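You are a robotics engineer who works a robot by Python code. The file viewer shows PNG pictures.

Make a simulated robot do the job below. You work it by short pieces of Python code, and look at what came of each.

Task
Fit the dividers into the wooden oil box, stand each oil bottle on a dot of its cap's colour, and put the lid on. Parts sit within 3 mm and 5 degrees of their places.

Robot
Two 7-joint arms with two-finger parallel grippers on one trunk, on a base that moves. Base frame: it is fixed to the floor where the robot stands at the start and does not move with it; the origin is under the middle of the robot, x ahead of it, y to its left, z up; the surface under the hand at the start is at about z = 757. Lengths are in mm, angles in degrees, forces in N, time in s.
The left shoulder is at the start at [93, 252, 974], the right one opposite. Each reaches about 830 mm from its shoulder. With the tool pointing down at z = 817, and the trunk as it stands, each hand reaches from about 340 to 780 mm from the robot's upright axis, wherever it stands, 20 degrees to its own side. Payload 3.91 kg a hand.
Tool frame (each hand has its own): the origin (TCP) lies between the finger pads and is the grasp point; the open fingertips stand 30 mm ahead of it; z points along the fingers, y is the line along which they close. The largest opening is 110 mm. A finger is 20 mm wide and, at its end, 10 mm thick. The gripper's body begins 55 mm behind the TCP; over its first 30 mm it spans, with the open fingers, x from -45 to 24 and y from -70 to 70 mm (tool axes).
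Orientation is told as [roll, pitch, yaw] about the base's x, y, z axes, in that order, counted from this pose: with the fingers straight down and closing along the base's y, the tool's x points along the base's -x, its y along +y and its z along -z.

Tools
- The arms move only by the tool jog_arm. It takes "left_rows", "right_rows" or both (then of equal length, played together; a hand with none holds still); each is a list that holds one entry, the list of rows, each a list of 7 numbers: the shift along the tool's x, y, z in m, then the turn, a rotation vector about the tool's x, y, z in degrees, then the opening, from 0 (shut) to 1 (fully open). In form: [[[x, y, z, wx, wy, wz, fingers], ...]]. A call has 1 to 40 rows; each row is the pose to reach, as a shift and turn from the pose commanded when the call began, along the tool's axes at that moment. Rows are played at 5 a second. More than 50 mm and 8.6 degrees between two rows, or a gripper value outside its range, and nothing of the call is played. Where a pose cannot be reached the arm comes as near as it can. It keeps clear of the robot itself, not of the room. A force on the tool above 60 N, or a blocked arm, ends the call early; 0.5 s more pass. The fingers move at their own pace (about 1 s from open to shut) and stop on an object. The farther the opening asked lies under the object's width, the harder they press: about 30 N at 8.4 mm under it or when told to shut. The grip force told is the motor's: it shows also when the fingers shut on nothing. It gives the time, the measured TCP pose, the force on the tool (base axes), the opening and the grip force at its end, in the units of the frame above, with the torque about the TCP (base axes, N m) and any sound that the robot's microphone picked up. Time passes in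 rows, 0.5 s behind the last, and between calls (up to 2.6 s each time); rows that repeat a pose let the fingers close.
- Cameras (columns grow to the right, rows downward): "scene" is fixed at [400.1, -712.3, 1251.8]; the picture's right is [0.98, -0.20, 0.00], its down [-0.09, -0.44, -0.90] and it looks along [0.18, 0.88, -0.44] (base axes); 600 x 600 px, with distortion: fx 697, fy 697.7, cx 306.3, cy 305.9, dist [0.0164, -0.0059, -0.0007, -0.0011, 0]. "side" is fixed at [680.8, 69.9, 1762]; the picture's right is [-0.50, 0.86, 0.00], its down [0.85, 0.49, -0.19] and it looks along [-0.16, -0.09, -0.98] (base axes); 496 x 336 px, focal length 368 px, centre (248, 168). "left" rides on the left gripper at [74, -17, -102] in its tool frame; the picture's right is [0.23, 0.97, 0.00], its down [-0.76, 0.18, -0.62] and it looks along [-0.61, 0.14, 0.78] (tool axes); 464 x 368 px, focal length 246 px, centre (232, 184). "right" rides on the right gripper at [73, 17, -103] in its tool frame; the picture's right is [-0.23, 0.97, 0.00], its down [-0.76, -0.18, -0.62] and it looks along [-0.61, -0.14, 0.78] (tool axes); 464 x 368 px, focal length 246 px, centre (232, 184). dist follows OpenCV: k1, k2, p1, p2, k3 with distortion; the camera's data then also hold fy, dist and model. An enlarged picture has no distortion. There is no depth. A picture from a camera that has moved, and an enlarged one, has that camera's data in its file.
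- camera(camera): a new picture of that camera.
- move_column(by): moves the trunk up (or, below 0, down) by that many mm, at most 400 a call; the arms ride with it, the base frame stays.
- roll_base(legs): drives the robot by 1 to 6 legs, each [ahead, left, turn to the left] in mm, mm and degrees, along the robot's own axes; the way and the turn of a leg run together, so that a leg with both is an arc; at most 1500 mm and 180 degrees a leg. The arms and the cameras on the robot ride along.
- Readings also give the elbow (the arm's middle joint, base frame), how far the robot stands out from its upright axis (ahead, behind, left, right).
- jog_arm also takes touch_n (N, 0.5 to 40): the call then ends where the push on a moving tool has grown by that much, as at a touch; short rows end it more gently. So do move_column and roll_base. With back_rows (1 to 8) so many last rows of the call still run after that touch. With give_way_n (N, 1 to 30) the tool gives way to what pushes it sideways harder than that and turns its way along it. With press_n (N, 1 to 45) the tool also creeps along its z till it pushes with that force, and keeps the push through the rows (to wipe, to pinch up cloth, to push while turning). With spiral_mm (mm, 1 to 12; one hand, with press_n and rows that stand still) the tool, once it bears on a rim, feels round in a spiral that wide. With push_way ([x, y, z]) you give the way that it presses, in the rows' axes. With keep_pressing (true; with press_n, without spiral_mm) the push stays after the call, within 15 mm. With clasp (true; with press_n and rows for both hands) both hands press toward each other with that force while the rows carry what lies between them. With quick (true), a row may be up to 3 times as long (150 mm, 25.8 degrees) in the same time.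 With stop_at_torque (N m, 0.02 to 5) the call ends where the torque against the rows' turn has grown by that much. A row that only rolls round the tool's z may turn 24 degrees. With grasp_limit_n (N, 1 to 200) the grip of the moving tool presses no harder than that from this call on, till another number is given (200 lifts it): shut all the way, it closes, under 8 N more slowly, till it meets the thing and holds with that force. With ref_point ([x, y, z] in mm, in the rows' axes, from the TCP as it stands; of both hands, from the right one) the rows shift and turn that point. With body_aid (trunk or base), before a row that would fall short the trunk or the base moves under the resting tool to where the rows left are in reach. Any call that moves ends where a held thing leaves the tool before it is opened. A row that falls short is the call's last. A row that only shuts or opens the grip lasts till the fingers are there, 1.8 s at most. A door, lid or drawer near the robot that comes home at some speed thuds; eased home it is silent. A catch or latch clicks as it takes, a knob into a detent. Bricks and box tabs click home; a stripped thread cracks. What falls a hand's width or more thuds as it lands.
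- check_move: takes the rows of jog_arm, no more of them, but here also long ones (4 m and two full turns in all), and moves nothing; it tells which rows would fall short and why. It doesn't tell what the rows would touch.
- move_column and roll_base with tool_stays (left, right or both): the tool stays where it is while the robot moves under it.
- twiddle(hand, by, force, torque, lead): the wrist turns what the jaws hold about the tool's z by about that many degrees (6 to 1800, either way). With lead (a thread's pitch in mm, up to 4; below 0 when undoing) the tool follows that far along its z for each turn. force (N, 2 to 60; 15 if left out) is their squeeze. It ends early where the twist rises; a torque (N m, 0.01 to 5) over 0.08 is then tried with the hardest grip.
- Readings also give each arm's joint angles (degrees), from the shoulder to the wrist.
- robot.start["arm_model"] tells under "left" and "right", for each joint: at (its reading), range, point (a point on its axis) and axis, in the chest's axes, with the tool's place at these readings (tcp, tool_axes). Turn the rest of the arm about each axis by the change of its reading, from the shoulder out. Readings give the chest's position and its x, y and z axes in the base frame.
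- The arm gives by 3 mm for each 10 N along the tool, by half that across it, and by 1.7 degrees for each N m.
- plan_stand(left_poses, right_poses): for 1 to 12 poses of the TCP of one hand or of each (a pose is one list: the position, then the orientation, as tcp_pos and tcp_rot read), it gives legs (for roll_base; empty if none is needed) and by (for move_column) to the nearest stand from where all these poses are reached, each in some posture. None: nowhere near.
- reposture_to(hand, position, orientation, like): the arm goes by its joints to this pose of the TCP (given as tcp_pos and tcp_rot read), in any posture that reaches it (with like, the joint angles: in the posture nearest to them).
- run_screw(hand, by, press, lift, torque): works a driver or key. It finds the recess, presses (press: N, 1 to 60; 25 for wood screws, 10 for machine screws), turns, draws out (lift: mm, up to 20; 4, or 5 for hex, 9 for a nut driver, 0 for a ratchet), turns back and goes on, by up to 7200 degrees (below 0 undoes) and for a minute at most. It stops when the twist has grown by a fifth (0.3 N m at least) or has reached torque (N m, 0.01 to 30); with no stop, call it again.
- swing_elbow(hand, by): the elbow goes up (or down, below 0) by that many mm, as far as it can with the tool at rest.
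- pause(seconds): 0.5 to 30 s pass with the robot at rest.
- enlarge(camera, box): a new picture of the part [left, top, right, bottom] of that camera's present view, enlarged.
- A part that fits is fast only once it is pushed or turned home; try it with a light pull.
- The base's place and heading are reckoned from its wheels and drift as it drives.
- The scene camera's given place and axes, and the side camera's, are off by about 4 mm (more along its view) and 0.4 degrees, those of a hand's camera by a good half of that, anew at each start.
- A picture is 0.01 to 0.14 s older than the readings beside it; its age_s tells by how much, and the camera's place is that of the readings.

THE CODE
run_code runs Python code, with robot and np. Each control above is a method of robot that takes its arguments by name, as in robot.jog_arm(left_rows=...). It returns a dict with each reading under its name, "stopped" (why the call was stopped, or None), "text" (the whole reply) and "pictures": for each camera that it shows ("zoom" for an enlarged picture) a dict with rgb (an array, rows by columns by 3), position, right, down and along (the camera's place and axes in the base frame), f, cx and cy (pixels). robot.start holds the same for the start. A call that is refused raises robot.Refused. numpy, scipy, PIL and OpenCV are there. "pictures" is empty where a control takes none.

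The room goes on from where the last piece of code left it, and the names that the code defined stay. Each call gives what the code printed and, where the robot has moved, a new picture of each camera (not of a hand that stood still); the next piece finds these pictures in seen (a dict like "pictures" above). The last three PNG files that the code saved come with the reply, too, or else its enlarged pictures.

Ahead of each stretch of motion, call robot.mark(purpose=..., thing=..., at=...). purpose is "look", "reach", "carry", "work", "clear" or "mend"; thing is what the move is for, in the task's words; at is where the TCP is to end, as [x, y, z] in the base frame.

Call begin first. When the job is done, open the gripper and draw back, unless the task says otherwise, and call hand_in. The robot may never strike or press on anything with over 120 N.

Request:
begin()

```text
The code runs in /workdir/runs/start0.
time_s: 0.0
left_tcp_pos: [425.1, 187.0, 1052.3]
left_tcp_rot: [-0.1, 0.2, 0.0]
left_wrist_force: [1.1, -0.6, 0.0]
left_moment: [0.0, -0.04, -0.03]
left_opening: 110.0
left_gripper_force: 0.0
left_joint angles: [152.1, 40.1, -72.0, 106.3, 120.7, -115.2, 76.3]
left_elbow: [336.7, 444.3, 1099.2]
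right_tcp_pos: [384.7, -196.3, 1112.4]
right_tcp_rot: [0.1, 0.0, -0.1]
right_wrist_force: [0.6, -1.1, -0.2]
right_moment: [0.02, -0.01, -0.01]
right_opening: 110.1
right_gripper_force: 0.1
right_joint angles: [168.0, 41.5, -80.0, 103.7, -47.8, 115.2, -105.1]
right_elbow: [293.4, -450.4, 1155.2]
trunk travel left (down, up): [-232.0, 282.0]
robot x, y, heading: [0.5, -0.2, 0.3]
stands out: [471.0, 322.0, 517.0, 521.0]
chest position: [76.7, -0.3, 986.4]
chest axes: [[0.7969, 0.0, -0.6041], [0.0, 1.0, 0.0], [0.6041, 0.0, 0.7969]]
at 0 s; pictures: scene, right, left, side
```

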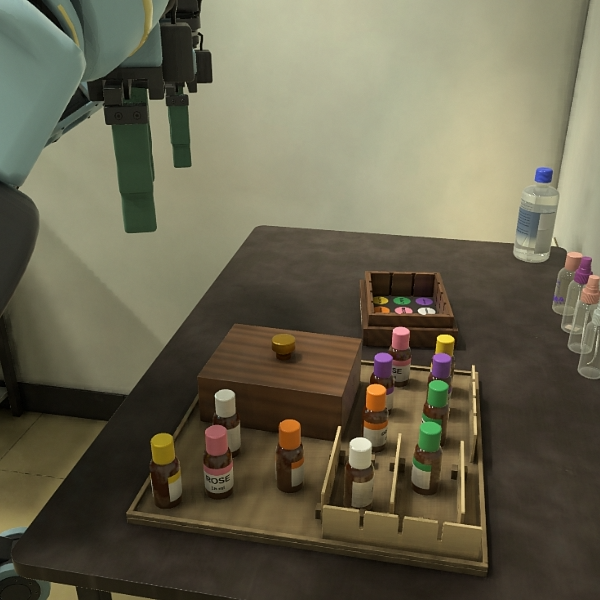

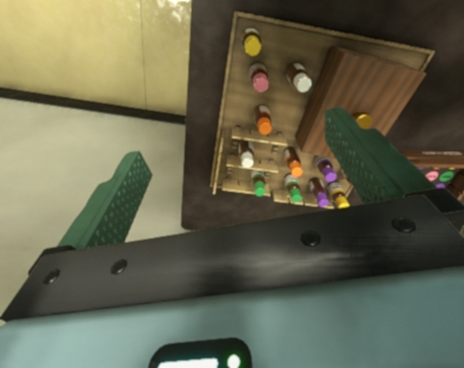

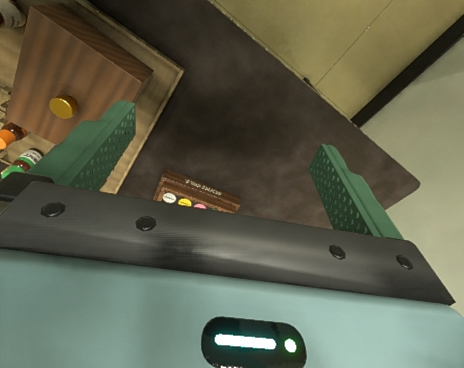

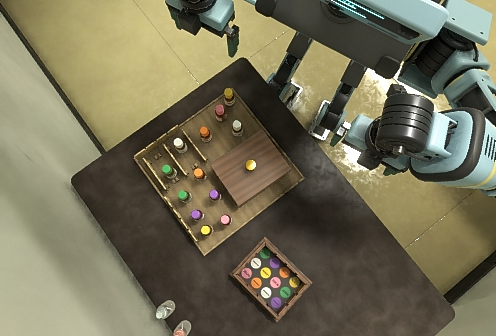

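```python
print(robot.start.keys())
for k,v in robot.start['pictures'].items():
    print(k,{a:(b if a!='rgb' else b.shape) for a,b in v.items()})
from PIL import Image
def save(p,name):
    Image.fromarray(p['rgb']).save(name)
Z={}
def enl(cam,box,name):
    r=robot.enlarge(camera=cam,box=box)
    p=r['pictures']['zoom']
    Z[name]=p
    save(p,name+'.png')
    print(name,{a:(b if a!='rgb' else b.shape) for a,b in p.items()})
    return p
enl('side',[220,228,320,328],'s_box')
enl('side',[125,80,315,270],'s_tray')
enl('scene',[345,250,475,380],'c_box')
print(robot.start['arm_model'])
```

```text
dict_keys(['stopped', 'text', 'time_s', 'left_tcp_pos', 'left_tcp_rot', 'left_wrist_force', 'left_moment', 'left_opening', 'left_gripper_force', 'left_joint angles', 'left_elbow', 'right_tcp_pos', 'right_tcp_rot', 'right_wrist_force', 'right_moment', 'right_opening', 'right_gripper_force', 'right_joint angles', 'right_elbow', 'trunk travel left (down, up)', 'robot x, y, heading', 'stands out', 'chest position', 'chest axes', 'pictures', 'arm_model'])
scene {'position': array([ 400.1, -712.3, 1251.8]), 'right': array([ 0.9798, -0.2002,  0.    ]), 'down': array([-0.089 , -0.4356, -0.8957]), 'along': array([ 0.1793,  0.8776, -0.4446]), 'f': 697.0, 'cx': 306.3, 'cy': 305.9, 'fy': 697.7, 'dist': array([ 0.0164, -0.0059, -0.0007, -0.0011,  0.    ]), 'model': 'radial', 'age_s': 0.021, 'rgb': (600, 600, 3)}
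right {'position': array([ 310.3, -179.3, 1214.9]), 'right': array([0.2272, 0.9739, 0.001 ]), 'down': array([ 0.7612, -0.1783,  0.6236]), 'along': array([ 0.6074, -0.141 , -0.7818]), 'f': 246.2, 'cx': 232.0, 'cy': 184.0, 'age_s': 0.015, 'rgb': (368, 464, 3)}
left {'position': array([ 352.4,  170. , 1154.4]), 'right': array([-0.2261,  0.9741,  0.    ]), 'down': array([0.7634, 0.1772, 0.6211]), 'along': array([ 0.6051,  0.1405, -0.7837]), 'f': 246.2, 'cx': 232.0, 'cy': 184.0, 'age_s': 0.026, 'rgb': (368, 464, 3)}
side {'position': array([ 680.8,   69.9, 1762. ]), 'right': array([-0.5017,  0.865 ,  0.    ]), 'down': array([ 0.8495,  0.4927, -0.1887]), 'along': array([-0.1632, -0.0947, -0.982 ]), 'f': 368.4, 'cx': 248.0, 'cy': 168.0, 'age_s': 0.045, 'rgb': (336, 496, 3)}
s_box {'position': array([ 680.8,   69.9, 1762. ]), 'right': array([-0.5017,  0.865 ,  0.    ]), 'down': array([ 0.8495,  0.4927, -0.1887]), 'along': array([-0.1632, -0.0947, -0.982 ]), 'f': 1237.9, 'cx': 174.1, 'cy': -201.6, 'age_s': 0.045, 'rgb': (336, 496, 3)}
s_tray {'position': array([ 680.8,   69.9, 1762. ]), 'right': array([-0.5017,  0.865 ,  0.    ]), 'down': array([ 0.8495,  0.4927, -0.1887]), 'along': array([-0.1632, -0.0947, -0.982 ]), 'f': 651.5, 'cx': 297.5, 'cy': 155.6, 'age_s': 0.045, 'rgb': (336, 496, 3)}
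c_box {'position': array([ 400.1, -712.3, 1251.8]), 'right': array([ 0.9798, -0.2002,  0.    ]), 'down': array([-0.089 , -0.4356, -0.8957]), 'along': array([ 0.1793,  0.8776, -0.4446]), 'f': 3218.2, 'cx': -178.9, 'cy': 257.9, 'age_s': 0.021, 'rgb': (600, 600, 3)}
{'left': {'at': [152.07, 40.15, -71.99, 106.34, 120.69, -115.17, 76.34], 'range': [[-66.0, 170.0], [-23.0, 147.0], [-147.0, 147.0], [2.0, 144.0], [-164.0, 164.0], [-115.0, 115.0], [-172.0, 172.0]], 'point': [[20.0, 182.0, 0.0], [20.0, 252.0, 0.0], [55.7, 316.4, 67.4], [139.6, 444.8, 245.4], [141.4, 370.8, 316.7], [123.2, 187.2, 414.6], [156.4, 187.1, 370.7]], 'axis': [[0.0, -1.0, 0.0], [-0.8835, 0.0, 0.4684], [-0.3581, -0.6447, -0.6754], [0.9336, -0.2363, -0.2693], [0.0873, 0.879, -0.4688], [-0.7754, -0.2355, -0.5859], [-0.6032, 0.0014, 0.7976]], 'slides': [False, False, False, False, False, False, False], 'tcp': [237.8, 186.9, 263.1], 'tool_axes': [[-0.7976, 0.0007, -0.6032], [0.0014, 1.0, -0.0008], [0.6032, -0.0014, -0.7976]]}, 'right': {'at': [168.03, 41.51, -80.04, 103.75, -47.78, 115.16, -105.09], 'range': [[-66.0, 170.0], [-23.0, 147.0], [-147.0, 147.0], [2.0, 144.0], [-164.0, 164.0], [-115.0, 115.0], [-172.0, 172.0]], 'point': [[20.0, -182.0, 0.0], [20.0, -252.0, 0.0], [35.5, -318.2, 73.1], [70.7, -450.4, 264.0], [68.1, -378.6, 337.5], [53.6, -196.0, 438.0], [86.8, -196.0, 394.1]], 'axis': [[0.0, -1.0, 0.0], [0.9783, 0.0, -0.2074], [0.1553, -0.6627, 0.7326], [-0.9873, -0.1295, 0.0922], [-0.0697, 0.874, 0.481], [-0.7692, 0.2599, -0.5837], [0.6045, 0.0001, -0.7966]], 'slides': [False, False, False, False, False, False, False], 'tcp': [168.4, -196.0, 286.6], 'tool_axes': [[-0.7966, -0.0005, -0.6045], [-0.0004, 1.0, -0.0002], [0.6045, 0.0001, -0.7966]]}}
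at 0 s; pictures: s_box.png, s_tray.png, c_box.png
```

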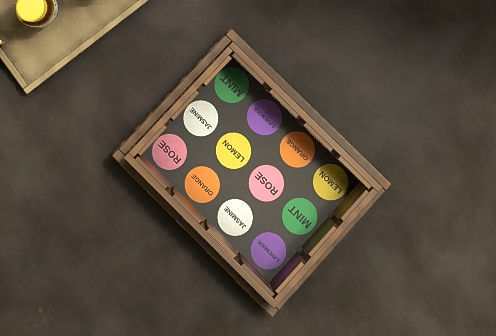

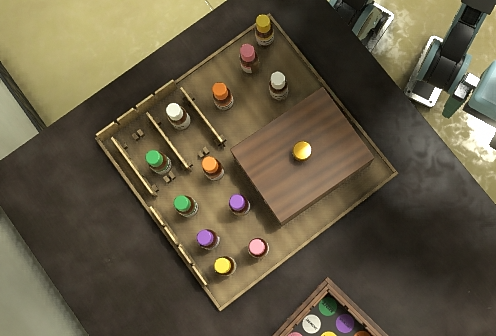

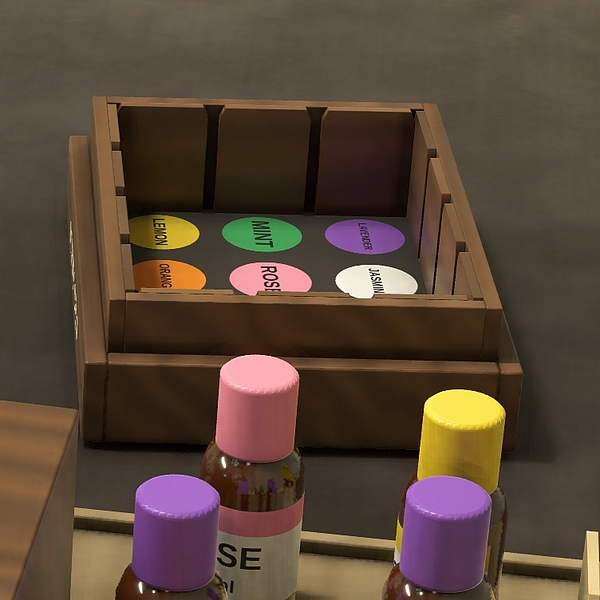

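```python
enl('scene',[300,390,500,590],'c_div')
enl('scene',[410,330,530,560],'c_div2')
enl('side',[128,118,218,208],'s_div')
```

```text
c_div {'position': array([ 400.1, -712.3, 1251.8]), 'right': array([ 0.9798, -0.2002,  0.    ]), 'down': array([-0.089 , -0.4356, -0.8957]), 'along': array([ 0.1793,  0.8776, -0.4446]), 'f': 2092.1, 'cx': 18.7, 'cy': -251.4, 'age_s': 0.021, 'rgb': (600, 600, 3)}
c_div2 {'position': array([ 400.1, -712.3, 1251.8]), 'right': array([ 0.9798, -0.2002,  0.    ]), 'down': array([-0.089 , -0.4356, -0.8957]), 'along': array([ 0.1793,  0.8776, -0.4446]), 'f': 1822.3, 'cx': -128.0, 'cy': -63.0, 'age_s': 0.021, 'rgb': (600, 600, 3)}
s_div {'position': array([ 680.8,   69.9, 1762. ]), 'right': array([-0.5017,  0.865 ,  0.    ]), 'down': array([ 0.8495,  0.4927, -0.1887]), 'along': array([-0.1632, -0.0947, -0.982 ]), 'f': 1375.5, 'cx': 528.0, 'cy': 186.7, 'age_s': 0.045, 'rgb': (336, 496, 3)}
at 0 s; pictures: c_div.png, c_div2.png, s_div.png
```

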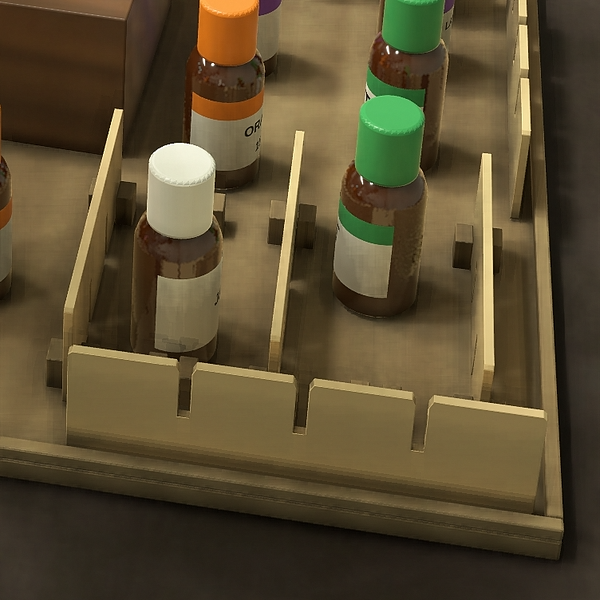

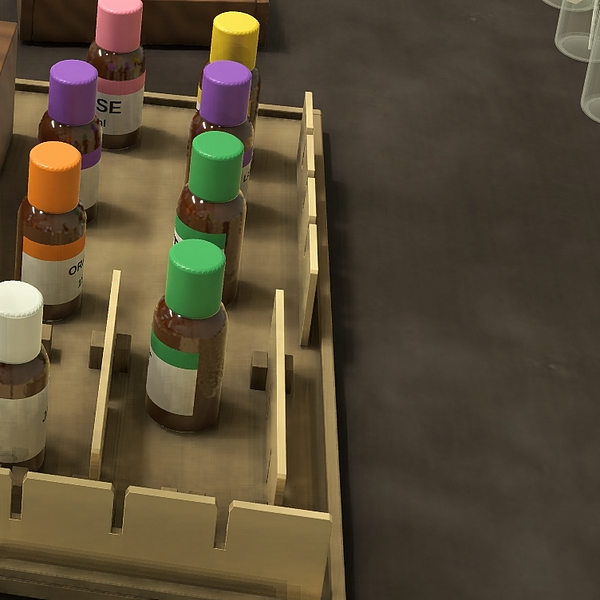

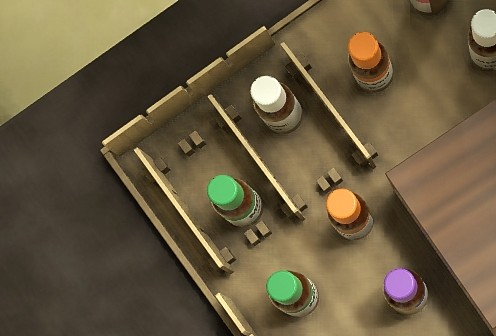

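```python
import cv2
def big(name,k=2,out=None):
    im=cv2.resize(Z[name]['rgb'],None,fx=k,fy=k,interpolation=cv2.INTER_CUBIC)
    Image.fromarray(im).save((out or name)+'.png')
enl('side',[128,120,210,176],'s_d1');big('s_d1')
enl('side',[150,195,232,257],'s_d2');big('s_d2')
enl('scene',[400,470,500,570],'c_d3');big('c_d3',1.5)
```

```text
s_d1 {'position': array([ 680.8,   69.9, 1762. ]), 'right': array([-0.5017,  0.865 ,  0.    ]), 'down': array([ 0.8495,  0.4927, -0.1887]), 'along': array([-0.1632, -0.0947, -0.982 ]), 'f': 2210.6, 'cx': 722.0, 'cy': 288.0, 'age_s': 0.045, 'rgb': (336, 496, 3)}
s_d2 {'position': array([ 680.8,   69.9, 1762. ]), 'right': array([-0.5017,  0.865 ,  0.    ]), 'down': array([ 0.8495,  0.4927, -0.1887]), 'along': array([-0.1632, -0.0947, -0.982 ]), 'f': 1996.7, 'cx': 556.9, 'cy': -146.3, 'age_s': 0.045, 'rgb': (336, 496, 3)}
c_d3 {'position': array([ 400.1, -712.3, 1251.8]), 'right': array([ 0.9798, -0.2002,  0.    ]), 'down': array([-0.089 , -0.4356, -0.8957]), 'along': array([ 0.1793,  0.8776, -0.4446]), 'f': 4184.2, 'cx': -562.4, 'cy': -982.6, 'age_s': 0.021, 'rgb': (600, 600, 3)}
at 0 s; pictures: s_d1.png, s_d2.png, c_d3.png
```

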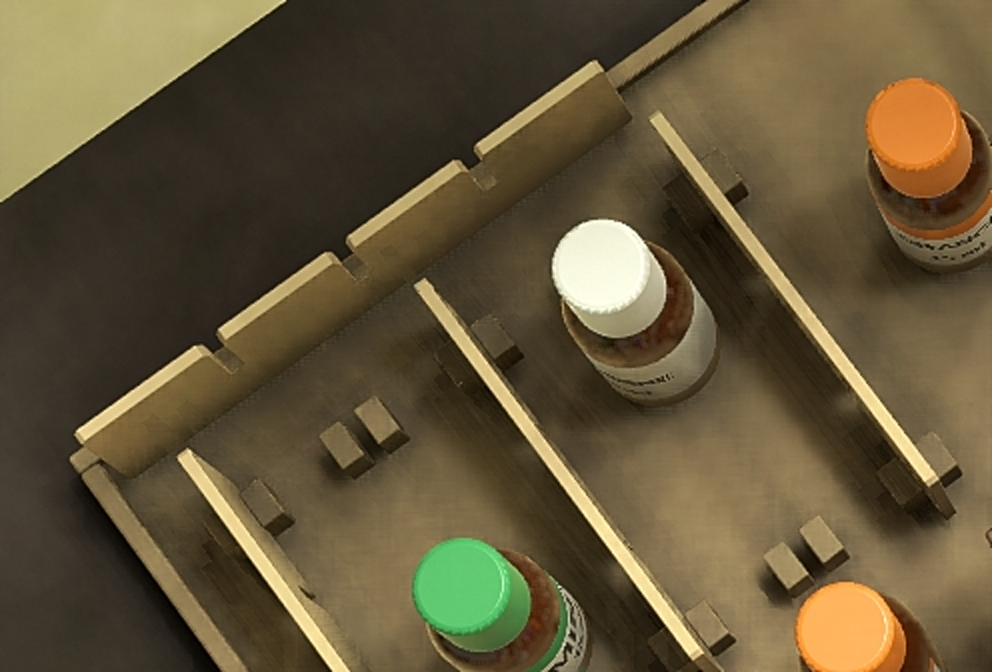

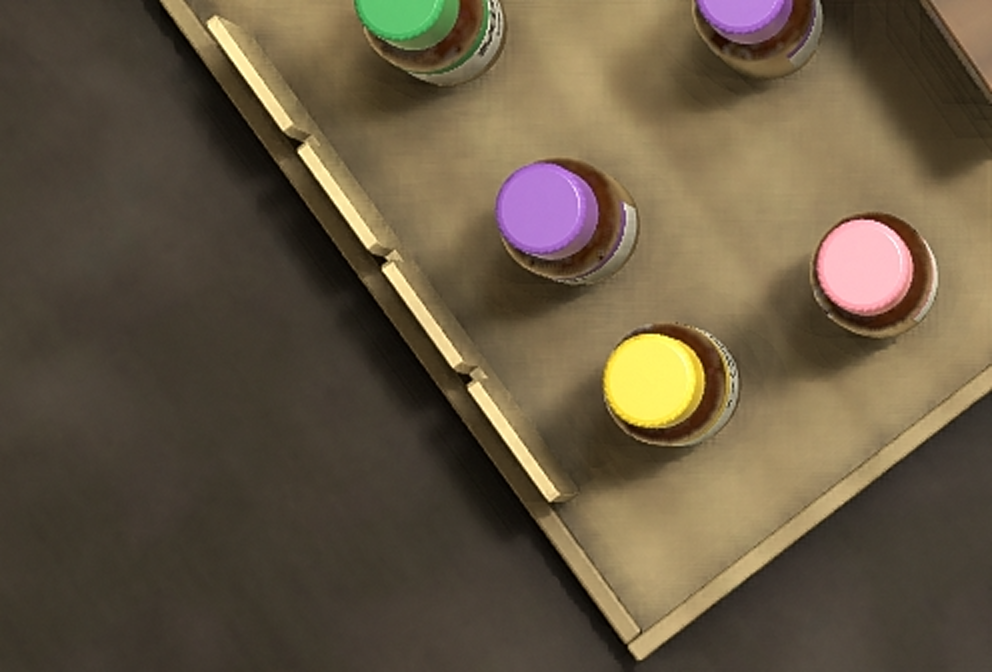

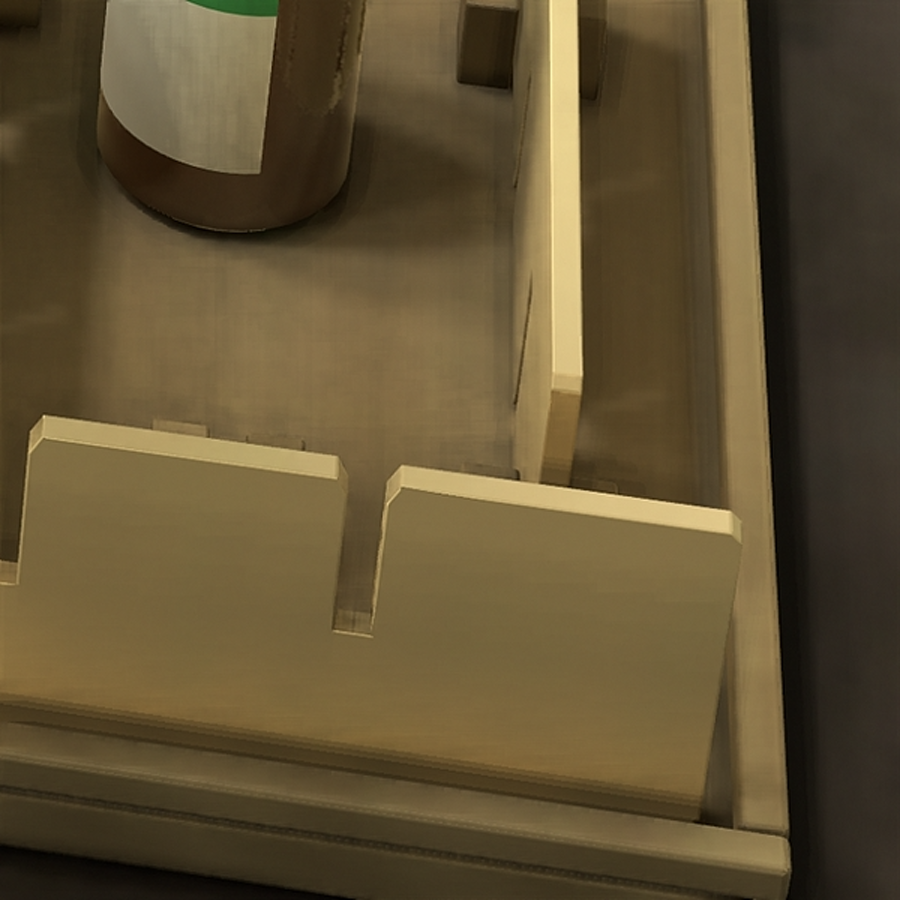

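```python
def ray(p,u,v):
    d=p['along']+p['right']*(u-p['cx'])/p['f']+p['down']*(v-p['cy'])/p.get('fy',p['f'])
    return np.array(p['position'],float),d/np.linalg.norm(d)
def proj(p,X):
    d=np.atleast_2d(np.array(X,float))-p['position']
    z=d@p['along']
    return np.c_[p['cx']+p['f']*(d@p['right'])/z,p['cy']+p.get('fy',p['f'])*(d@p['down'])/z].squeeze()
def onz(p,u,v,z):
    o,d=ray(p,u,v);return o+d*(z-o[2])/d[2]
def tri(obs):
    A=np.zeros((3,3));b=np.zeros(3);rs=[]
    for p,u,v in obs:
        o,d=ray(p,u,v);M=np.eye(3)-np.outer(d,d);A+=M;b+=M@o;rs.append((o,M))
    X=np.linalg.solve(A,b)
    return X,[round(float(np.linalg.norm(M@(X-o))),1) for o,M in rs]
np.set_printoptions(precision=1,suppress=True)
enl('side',[226,234,316,324],'s_b1');big('s_b1',3)
enl('scene',[358,256,462,360],'c_b1');big('c_b1',2)
enl('scene',[185,305,375,455],'c_lid');big('c_lid',1.5)
```

```text
s_b1 {'position': array([ 680.8,   69.9, 1762. ]), 'right': array([-0.5,  0.9,  0. ]), 'down': array([ 0.8,  0.5, -0.2]), 'along': array([-0.2, -0.1, -1. ]), 'f': 1375.5, 'cx': 162.1, 'cy': -246.4, 'age_s': 0.045, 'rgb': (336, 496, 3)}
c_b1 {'position': array([ 400.1, -712.3, 1251.8]), 'right': array([ 1. , -0.2,  0. ]), 'down': array([-0.1, -0.4, -0.9]), 'along': array([ 0.2,  0.9, -0.4]), 'f': 4020.2, 'cx': -298.2, 'cy': 287.7, 'age_s': 0.021, 'rgb': (600, 600, 3)}
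c_lid {'position': array([ 400.1, -712.3, 1251.8]), 'right': array([ 1. , -0.2,  0. ]), 'down': array([-0.1, -0.4, -0.9]), 'along': array([ 0.2,  0.9, -0.4]), 'f': 2202.6, 'cx': 382.7, 'cy': 66.0, 'age_s': 0.021, 'rgb': (600, 600, 3)}
at 0 s; pictures: s_b1.png, c_b1.png, c_lid.png
```

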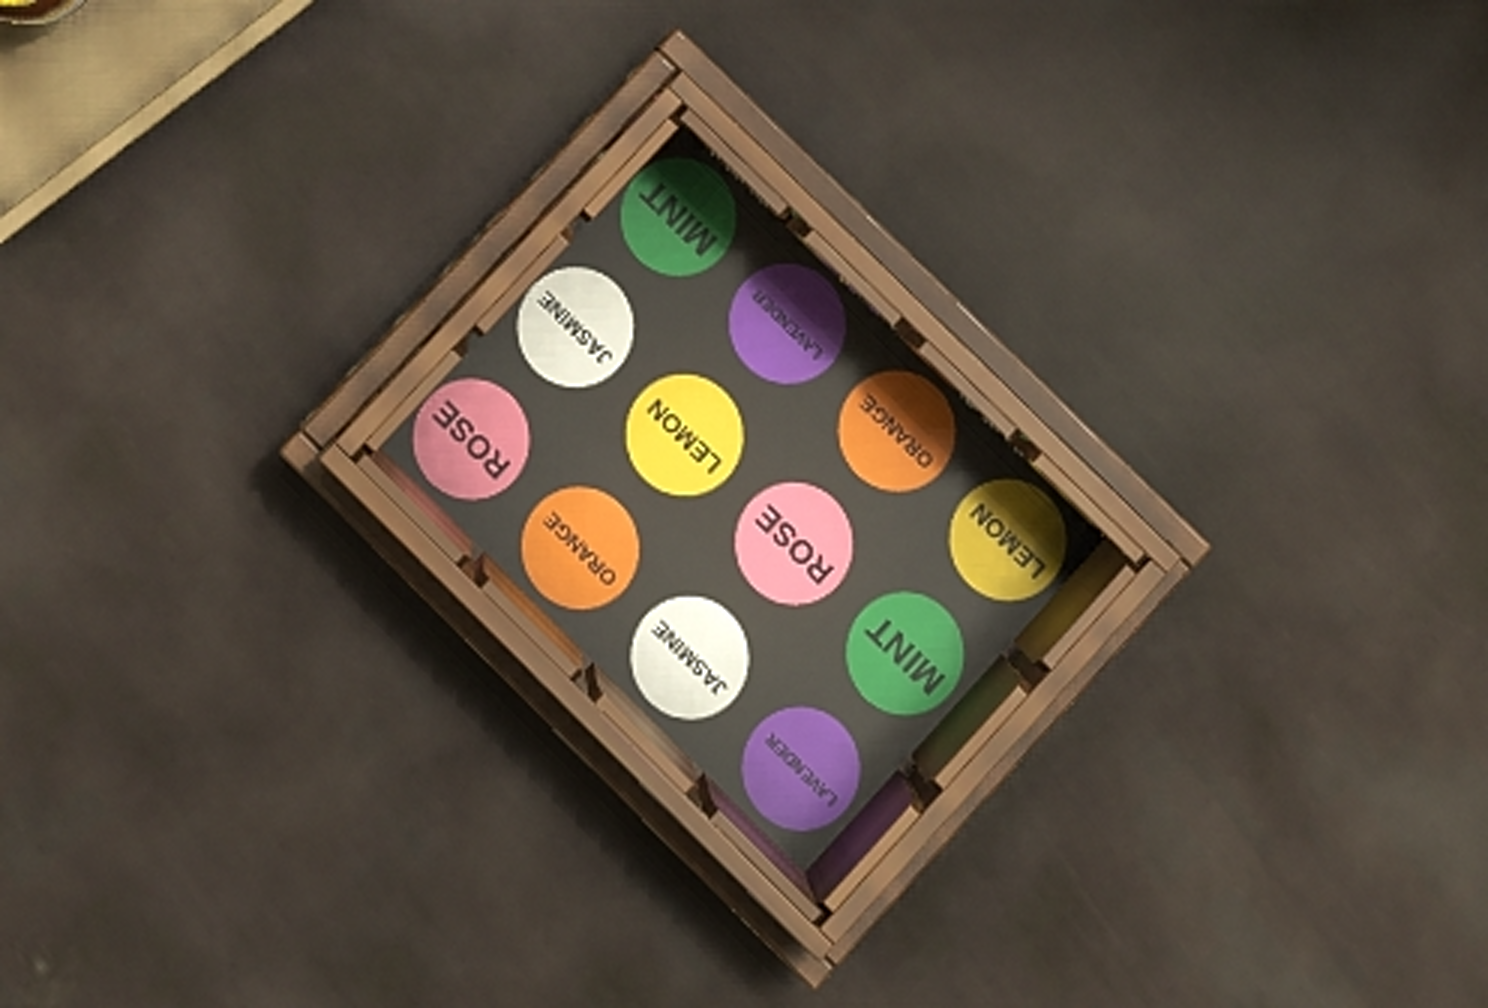

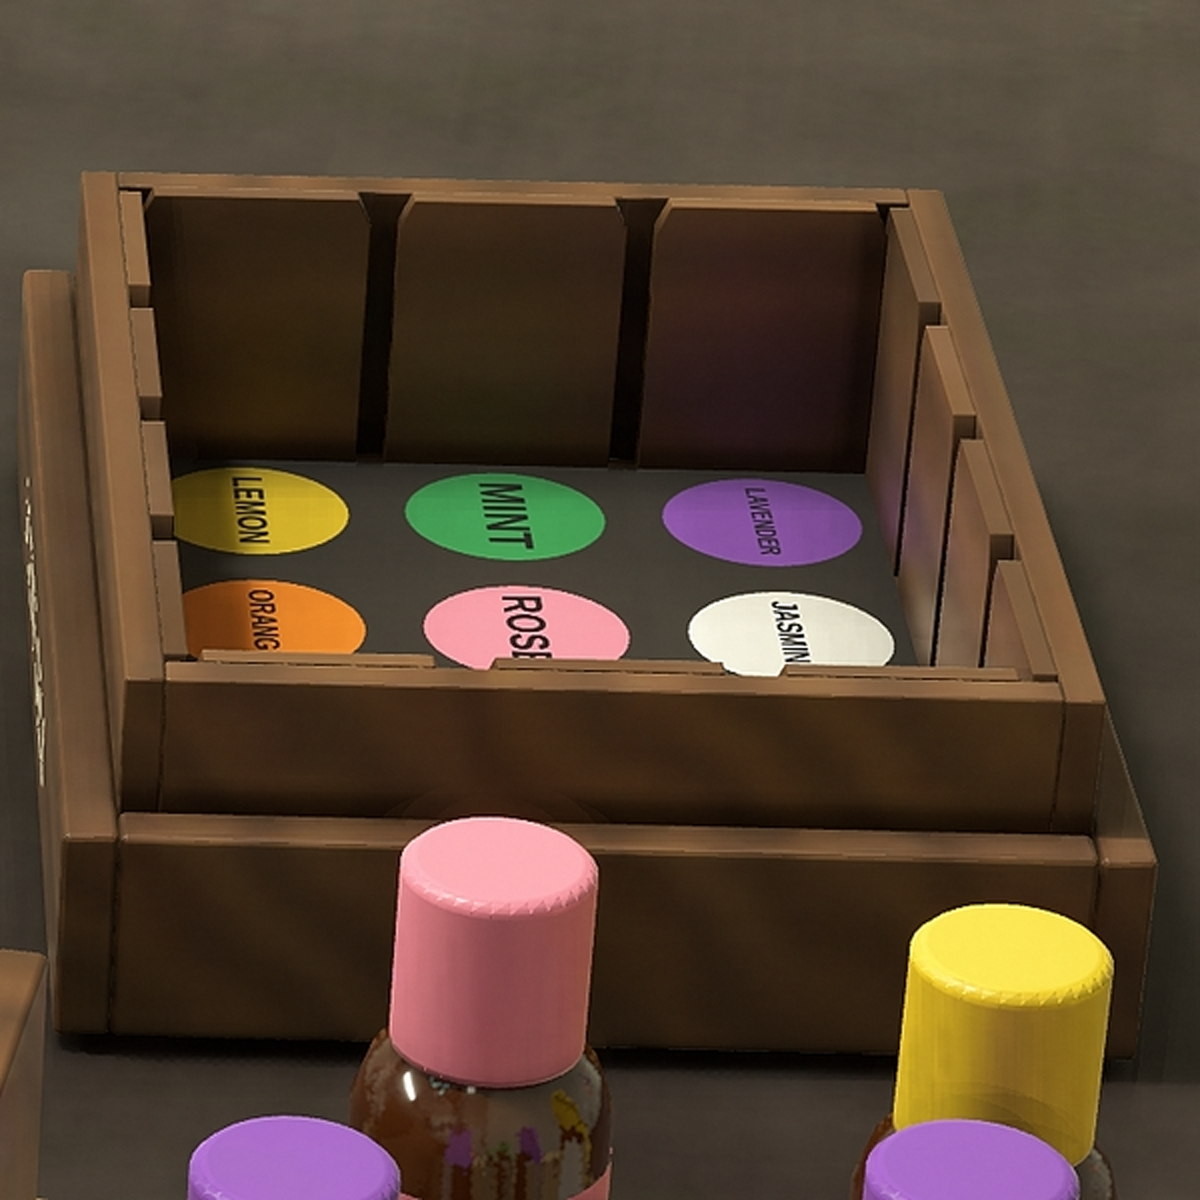

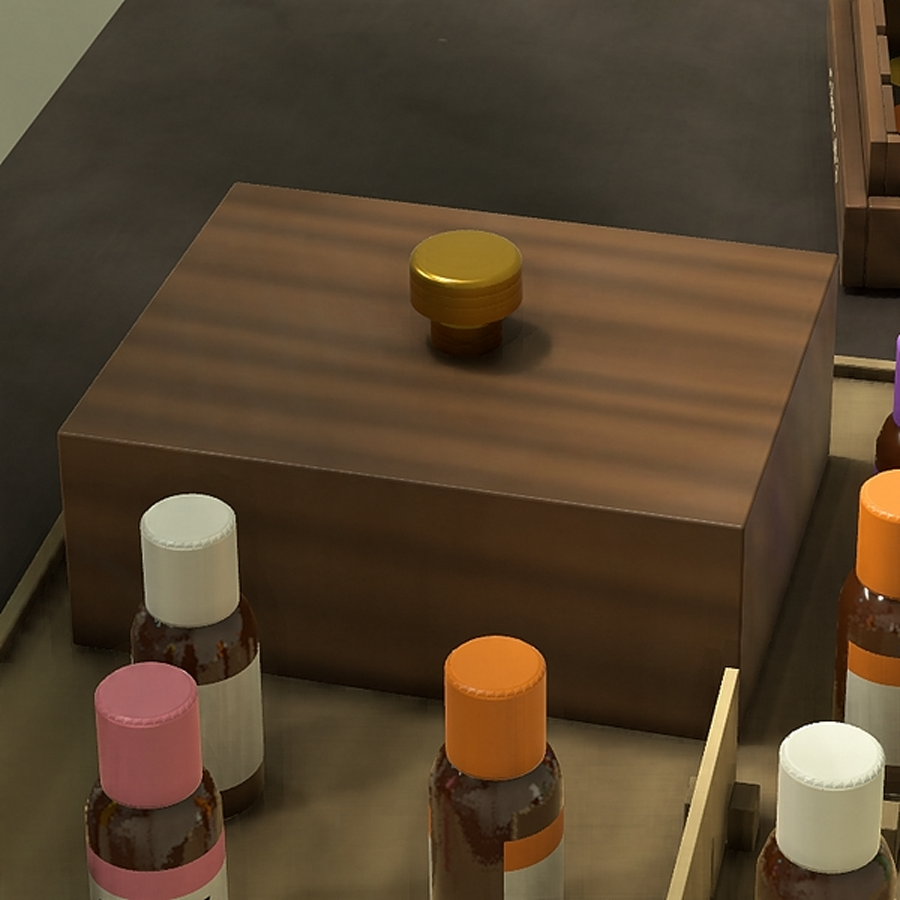

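```python
def T(*o):
    return tri([(Z[n],U/k,V/k) for n,k,U,V in o])
pts={
'lip near -x':(('s_b1',3,672,76),('c_b1',2,126,680)),
'lip near +x':(('s_b1',3,320,458),('c_b1',2,1105,703)),
'lip far -x':(('s_b1',3,1186,567),('c_b1',2,82,171)),
'lip far +x':(('s_b1',3,832,958),('c_b1',2,942,190)),
'base near -x':(('s_b1',3,679,30),('c_b1',2,62,840)),
'base near +x':(('s_b1',3,280,455),('c_b1',2,1157,862)),
'base far -x':(('s_b1',3,1212,547),('c_b1',2,23,270)),
'mint':(('s_b1',3,905,653),('c_b1',2,505,517)),
'lav':(('s_b1',3,801,769),('c_b1',2,762,522)),
'rose':(('s_b1',3,794,543),('c_b1',2,526,631)),
'pinkcap':(('s_d2',2,863,266),('c_b1',2,499,862)),
'yelcap':(('s_d2',2,651,380),('c_b1',2,1011,950)),
'LA +x':(('s_d1',2,80,435),('c_d3',1.5,732,520)),
'LA -x':(('s_d1',2,598,65),('c_div',1,71,349)),
'S3 near':(('s_d1',2,186,455),('c_d3',1.5,567,378)),
'S2 near':(('s_d1',2,422,285),('c_div',1,277,339)),
'S1 near':(('s_d1',2,656,118),('c_div',1,69,309)),
'S1 far':(('s_d1',2,931,480),('c_div',1,119,110)),
'S2 far':(('s_div',1,293,208),('c_div',1,300,132)),
'S3 far':(('s_div',1,223,268),('c_div',1,486,154)),
'LB near':(('s_d2',2,215,20),('c_div2',1,313,252)),
'LB far':(('s_d2',2,555,497),('c_div2',1,308,93)),
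'whitecap':(('s_d1',2,600,266),('c_div',1,182,165)),
'knob':(('s_tray',1,302,150),('c_lid',1.5,466,257)),
'lid1':(('s_tray',1,323,87),('c_lid',1.5,59,433)),
'lid2':(('s_tray',1,231,149),('c_lid',1.5,743,527)),
'lid3':(('s_tray',1,282,222),('c_lid',1.5,837,255)),
'lid4':(('s_tray',1,373,158),('c_lid',1.5,237,182)),
}
for k,v in pts.items(): print(k,*T(*v))
```

```text
lip near -x [660.4 109.9 811.8] [3.9, 3.9]
lip near +x [773.1  83.2 810.8] [2.8, 2.8]
lip far -x [696.9 260.7 810.8] [2.9, 2.9]
lip far +x [809.  232.4 810.5] [1.3, 1.3]
base near -x [651.2 106.5 792.8] [2.8, 2.8]
base near +x [778.7  75.4 792.7] [3.1, 3.1]
base far -x [690.6 267.  793.7] [2.7, 2.7]
mint [746.9 221.7 771.9] [2.7, 2.7]
lav [780.9 213.5 771.8] [2.8, 2.8]
rose [738.4 187.7 772.1] [2.8, 2.8]
pinkcap [666.5  -1.9 845.8] [2.8, 2.8]
yelcap [712.7 -30.3 845.6] [2.7, 2.7]
LA +x [ 643.3 -296.4  810.7] [3.2, 3.2]
LA -x [ 514.5 -243.5  811. ] [2.6, 2.6]
S3 near [ 635.6 -274.2  809.9] [2.9, 2.9]
S2 near [ 577.  -250.4  809.7] [2.6, 2.6]
S1 near [ 518.1 -225.9  810.5] [2.8, 2.8]
S1 far [ 558.  -129.5  810.4] [2.8, 2.8]
S2 far [ 616.  -155.7  811.5] [2.9, 2.9]
S3 far [ 676.4 -176.   808.2] [3.0, 3.0]
LB near [ 693.6 -166.6  817.3] [2.8, 2.8]
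LB far [748.2 -39.5 808.8] [3.0, 3.0]
whitecap [ 558.  -207.7  845.6] [2.8, 2.8]
knob [517.9 -15.3 857.6] [2.4, 2.4]
lid1 [415.9 -38.5 834. ] [2.2, 2.2]
lid2 [ 564.6 -107.7  833.3] [2.0, 2.0]
lid3 [619.2  10.1 833.3] [1.7, 1.7]
lid4 [471.8  77.5 835. ] [3.1, 3.1]
at 0 s; pictures: none, as the robot has not moved
```

```python
S0=robot.start['pictures']
for uv in [(243,57),(455,318),(72,178)]:
    print('table',onz(S0['side'],*uv,760))
caps_side={'Y1':(263,21),'P1':(246,51),'W1':(278,78),'O1':(220,90),'W2':(173,110),'G1':(154,158),'O2':(210,164),'G2':(182,203),'V1':(237,202),'V2':(205,238),'P2':(257,246),'Y2':(223,265)}
B0={k:onz(Z['s_tray'],*v,845.6) for k,v in caps_side.items()}
for k,v in B0.items(): print(k,v)
enl('scene',[80,60,260,240],'c_fing');big('c_fing',1.5)
enl('side',[150,0,400,200],'s_rob');big('s_rob',2)
for hand in ['left','right']:
    P=[[579,-270,822,0,0,-22],[720,-103,822,0,0,67],[538,-178,822,0,0,67],[655,-225,822,0,0,67],[752,167,825,0,0,76],[745,207,825,0,0,-14],[781,213,862,0,0,-14],[385,-205,858,0,0,-14],[781,213,950,0,0,-14],[735,171,950,0,0,-14],[518,-15,870,0,0,-24]]
    r=robot.plan_stand(**{hand+'_poses':P});print(hand,r['text'])
```

```text
table [ 234.2 -206.2  760. ]
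table [586.9 630.1 760. ]
table [ 781.8 -432.1  760. ]
Y1 [ 377.5 -165.6  845.6]
P1 [ 430.5 -163.3  845.6]
W1 [ 442.6 -101.3  845.6]
O1 [ 500.9 -165.3  845.6]
W2 [ 560.9 -208.7  845.6]
G1 [ 634.6 -194.4  845.6]
O2 [ 601.8 -120.5  845.6]
G2 [ 669.3 -125.4  845.6]
V1 [629.1 -58.9 845.6]
V2 [694.9 -71.5 845.6]
P2 [667.9  -2.9 845.6]
Y2 [714.1 -30.3 845.6]
c_fing {'position': array([ 400.1, -712.3, 1251.8]), 'right': array([ 1. , -0.2,  0. ]), 'down': array([-0.1, -0.4, -0.9]), 'along': array([ 0.2,  0.9, -0.4]), 'f': 2328.5, 'cx': 753.8, 'cy': 818.8, 'age_s': 0.021, 'rgb': (600, 600, 3)}
s_rob {'position': array([ 680.8,   69.9, 1762. ]), 'right': array([-0.5,  0.9,  0. ]), 'down': array([ 0.8,  0.5, -0.2]), 'along': array([-0.2, -0.1, -1. ]), 'f': 619.0, 'cx': 202.6, 'cy': 282.2, 'age_s': 0.045, 'rgb': (336, 496, 3)}
left legs: [[75.0, 75.0, 0.0], [0.0, 0.0, -60.0]]
by: -100.0
right legs: [[225.0, 375.0, 0.0]]
by: 0.0
at 0 s; pictures: scene, side, c_fing.png, s_rob.png
```

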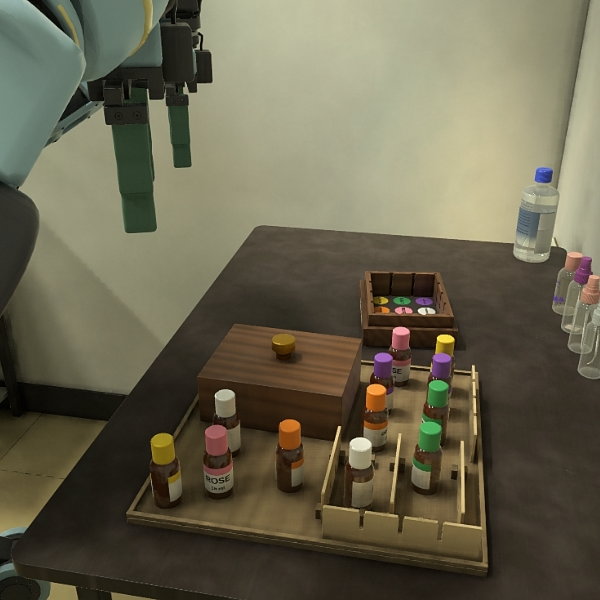

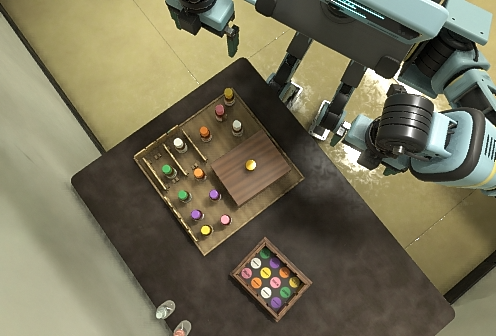

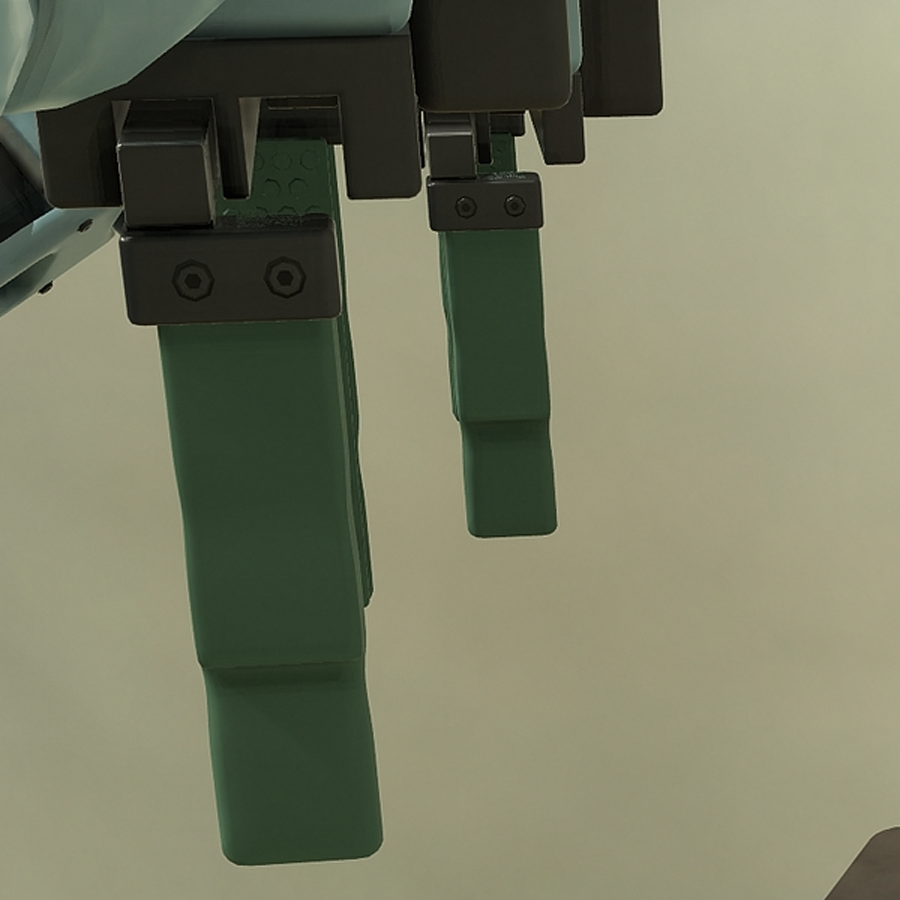

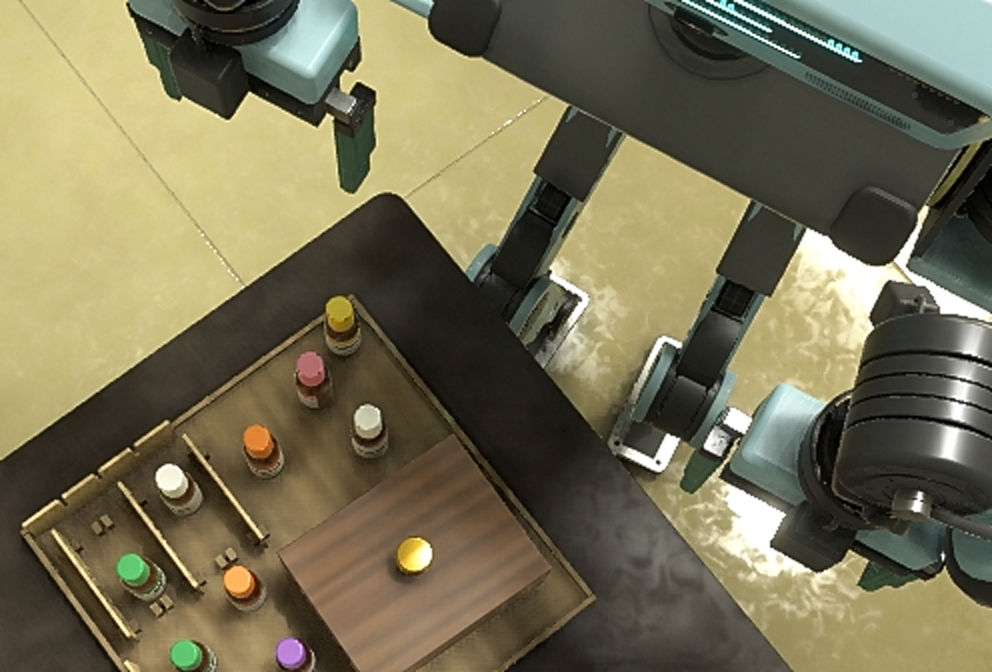

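```python
from scipy.spatial.transform import Rotation as Rot
from scipy.optimize import least_squares
AM=robot.start['arm_model']
R0=np.diag([-1.,1,-1])
def Rm(rpy): return Rot.from_euler('xyz',rpy,degrees=True).as_matrix()@R0
def rod(a,t):
    K=np.array([[0,-a[2],a[1]],[a[2],0,-a[0]],[-a[1],a[0],0]]);return np.eye(3)+np.sin(t)*K+(1-np.cos(t))*K@K
def fk(hand,q):
    m=AM[hand];R=np.eye(3);t=np.zeros(3);P=[];A=[]
    for i in range(7):
        a=np.array(m['axis'][i]);a/=np.linalg.norm(a);p=np.array(m['point'][i])
        P.append(R@p+t);A.append(R@a)
        Ri=rod(a,np.radians(q[i]-m['at'][i]));t=t+R@(p-Ri@p);R=R@Ri
    return R@np.array(m['tcp'])+t,R@np.array(m['tool_axes']).T,np.array(P),np.array(A)
Cp=np.array(robot.start['chest position']);Ca=np.array(robot.start['chest axes']).T
p,R,P,A=fk('left',AM['left']['at']);print(Ca@p+Cp);print(np.round(Ca@R,2).tolist(),Ca@P[3]+Cp,Ca@P[1]+Cp,Ca@P[5]+Cp)
def ik(hand,pc,Rc,q0,it=80):
    lo,hi=np.array(AM[hand]['range']).T;q=np.array(q0,float);mid=(lo+hi)/2;half=(hi-lo)/2
    for k in range(it):
        p,R,P,A=fk(hand,q)
        e=np.r_[(pc-p)/300,Rot.from_matrix(Rc@R.T).as_rotvec()]
        J=np.vstack([np.cross(A,p-P).T/300,A.T])
        Jp=J.T@np.linalg.inv(J@J.T+1e-3*np.eye(6))
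        g=-((q-mid)/half)**5*0.3*(k<it-15)
        dq=Jp@e+(np.eye(7)-Jp@J)@g
        dq*=min(1,0.3/np.abs(dq).max())
        q=np.clip(q+np.degrees(dq),lo,hi)
    return q,np.linalg.norm(e[:3])*300+np.degrees(np.linalg.norm(e[3:]))*3,np.minimum(q-lo,hi-q).min()
def tochest(stand,pos,yaw,dz=0):
    Rz=Rot.from_euler('z',stand[2],degrees=True).as_matrix()
    C=Rz@Ca;c=Rz@(Cp+[0,0,dz])+[stand[0],stand[1],0]
    return C.T@(np.array(pos)-c),C.T@Rm([0,0,yaw])
PP=[[579,-270,822,-22],[720,-103,822,67],[538,-178,822,67],[655,-225,822,67],[752,167,825,76],[745,207,825,-14],[781,213,862,-14],[378,-165,858,-14],[378,-165,950,-14],[781,213,950,-14],[690,130,950,-14],[518,-15,870,-24]]
for hand,stand in [('left',(75,75,-60)),('left',(60,0,-22)),('left',(50,-50,-30)),('left',(60,20,-40)),('right',(225,375,0)),('right',(180,300,-22))]:
    print(hand,stand)
    for P_ in PP:
        q,e,m=ik(hand,*tochest(stand,P_[:3],P_[3]),AM[hand]['at'])
        print('  ',P_,q.round(0),round(e,1),round(m))
```

```text
[ 425.1  186.6 1052.4]
[[-1.0, 0.0, -0.0], [0.0, 1.0, -0.0], [0.0, -0.0, -1.0]] [ 336.2  444.5 1097.6] [ 92.6 251.7 974.3] [ 425.3  186.9 1242.4]
left (75, 75, -60)
   [579, -270, 822, -22] [130.  49. -88.  99.  93. -94.  89.] 0.0 21
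   [720, -103, 822, 67] [119.  78. -74. 104.  90. -98. 152.] 0.0 17
   [538, -178, 822, 67] [138.  61. -95. 123.  96. -91. 172.] 48.6 0
   [655, -225, 822, 67] [129.  58. -86.  97.  92. -95. 166.] 0.0 6
   [752, 167, 825, 76] [ 87. 124. -65. 110. 107. -74. 124.] 0.0 23
   [745, 207, 825, -14] [ 97. 128. -72. 110. 105. -77.  29.] 0.0 19
   [781, 213, 862, -14] [ 92. 125. -65. 100. 108. -83.  24.] 0.0 22
   [378, -165, 858, -14] [139.  42. -86. 136. 105. -92. 141.] 0.0 8
   [378, -165, 950, -14] [149.  40. -79. 129. 119. -99. 138.] 0.0 15
   [781, 213, 950, -14] [ 85. 128. -50.  94. 115. -93.  21.] 0.0 19
   [690, 130, 950, -14] [ 89. 129. -43. 117. 117. -93.  44.] 0.0 18
   [518, -15, 870, -24] [ 109.   89.  -49.  144.  109. -103.   96.] 23.7 0
left (60, 0, -22)
   [579, -270, 822, -22] [131.  -2. -89.  62.  93. -93.  65.] 0.0 21
   [720, -103, 822, 67] [130.  22. -89.  67.  92. -93. 134.] 0.0 22
   [538, -178, 822, 67] [136.  15. -94.  94.  98. -87. 167.] 0.0 5
   [655, -225, 822, 67] [130.   3. -88.  56.  92. -93. 142.] 0.0 22
   [752, 167, 825, 76] [128.  59. -84.  84.  90. -96. 124.] 0.0 19
   [745, 207, 825, -14] [127.  64. -83.  87.  89. -97.  31.] 0.0 18
   [781, 213, 862, -14] [ 133.   59.  -85.   74.   90. -100.   24.] 0.0 15
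   [378, -165, 858, -14] [139.   8. -87. 115. 103. -90. 115.] 0.0 25
   [378, -165, 950, -14] [147.   8. -79. 109. 113. -96. 112.] 0.0 19
   [781, 213, 950, -14] [ 144.   55.  -88.   67.   93. -109.   21.] 0.0 6
   [690, 130, 950, -14] [ 144.   57.  -85.   93.  101. -108.   46.] 0.0 7
   [518, -15, 870, -24] [137.  42. -85. 123. 103. -96.  79.] 0.0 19
left (50, -50, -30)
   [579, -270, 822, -22] [132.  21. -90.  86.  94. -92.  74.] 0.0 23
   [720, -103, 822, 67] [130.  44. -88.  84.  92. -94. 137.] 0.0 21
   [538, -178, 822, 67] [136.  36. -94. 111.  97. -89. 172.] 0.0 0
   [655, -225, 822, 67] [132.  27. -91.  80.  94. -92. 150.] 0.0 22
   [752, 167, 825, 76] [120.  77. -74.  89.  88. -99. 117.] 0.0 16
   [745, 207, 825, -14] [115.  82. -69.  89.  88. -99.  23.] 0.0 16
   [781, 213, 862, -14] [ 127.   76.  -75.   77.   87. -104.   17.] 0.0 11
   [378, -165, 858, -14] [139.  25. -86. 131. 104. -90. 122.] 0.0 13
   [378, -165, 950, -14] [147.  25. -77. 124. 118. -97. 119.] 0.0 18
   [781, 213, 950, -14] [ 142.   71.  -80.   70.   86. -115.   15.] 0.0 0
   [690, 130, 950, -14] [ 140.   75.  -76.   98.   97. -115.   41.] 0.9 0
   [518, -15, 870, -24] [ 134.   64.  -79.  134.  104. -100.   77.] 0.0 10
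left (60, 20, -40)
   [579, -270, 822, -22] [131.  25. -90.  85.  94. -92.  78.] 0.0 23
   [720, -103, 822, 67] [130.  51. -87.  89.  91. -95. 145.] 0.0 20
   [538, -178, 822, 67] [140.  39. -99. 111.  99. -86. 172.] 18.2 0
   [655, -225, 822, 67] [132.  33. -90.  81.  93. -93. 156.] 0.0 16
   [752, 167, 825, 76] [104.  88. -60.  99.  91. -97. 127.] 0.0 18
   [745, 207, 825, -14] [ 86.  96. -46. 100.  94. -93.  32.] 0.0 22
   [781, 213, 862, -14] [ 107.   89.  -56.   89.   89. -104.   26.] 0.0 11
   [378, -165, 858, -14] [139.  26. -87. 128. 104. -90. 128.] 0.0 16
   [378, -165, 950, -14] [148.  25. -79. 121. 116. -97. 125.] 0.0 18
   [781, 213, 950, -14] [ 136.   83.  -70.   83.   87. -115.   25.] 22.5 0
   [690, 130, 950, -14] [ 133.   84.  -67.  107.  100. -115.   52.] 16.9 0
   [518, -15, 870, -24] [ 134.   66.  -78.  136.  105. -100.   88.] 0.0 8
right (225, 375, 0)
   [579, -270, 822, -22] [  82.  107.  -51.   96.  -79.   84. -165.] 0.0 7
   [720, -103, 822, 67] [ 123.   76.  -79.   99.  -90.   97. -172.] 157.0 0
   [538, -178, 822, 67] [ 122.  110.  -79.  120.  -86.   94. -172.] 196.2 0
   [655, -225, 822, 67] [ 116.   90.  -72.   93.  -90.   96. -172.] 216.7 0
   [752, 167, 825, 76] [ 127.   44.  -83.  105.  -88.   97. -172.] 68.5 0
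   [745, 207, 825, -14] [ 134.   39.  -91.  105.  -84.   91. -100.] 0.0 24
   [781, 213, 862, -14] [ 138.   34.  -91.   95.  -81.   94. -105.] 0.0 21
   [378, -165, 858, -14] [ 119.  142.  -72.  135.  -77.   94. -172.] 0.0 0
   [378, -165, 950, -14] [ 118.  138.  -54.  128.  -65.  108. -170.] 0.0 2
   [781, 213, 950, -14] [ 146.   32.  -89.   89.  -74.  101. -108.] 0.0 14
   [690, 130, 950, -14] [ 146.   52.  -83.  112.  -71.  105. -102.] 0.0 10
   [518, -15, 870, -24] [  73.  116.  -26.  144.  -68.   81. -117.] 0.0 0
right (180, 300, -22)
   [579, -270, 822, -22] [ 130.   56.  -88.   86.  -88.   94. -149.] 0.0 21
   [720, -103, 822, 67] [ 130.   24.  -88.   67.  -89.   94. -172.] 160.7 0
   [538, -178, 822, 67] [ 125.   59.  -81.  108.  -89.   97. -172.] 142.4 0
   [655, -225, 822, 67] [ 130.   41.  -87.   74.  -89.   95. -172.] 193.3 0
   [752, 167, 825, 76] [ 130.   -9.  -87.   54.  -89.   94. -172.] 128.0 0
   [745, 207, 825, -14] [ 133.  -14.  -92.   52.  -83.   91. -122.] 0.0 9
   [781, 213, 862, -14] [ 136.  -23.  -89.   23.  -84.   96. -137.] 57.6 0
   [378, -165, 858, -14] [ 117.   84.  -63.  136.  -78.  102. -134.] 0.0 8
   [378, -165, 950, -14] [ 135.   78.  -64.  129.  -66.  115. -131.] 0.0 0
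   [781, 213, 950, -14] [ 145.  -23.  -87.   17.  -80.  103. -140.] 148.3 0
   [690, 130, 950, -14] [ 147.    3.  -88.   72.  -72.   98. -118.] 0.0 17
   [518, -15, 870, -24] [138.  44. -86. 123. -77.  95. -98.] 0.0 20
at 0 s; pictures: none, as the robot has not moved
```

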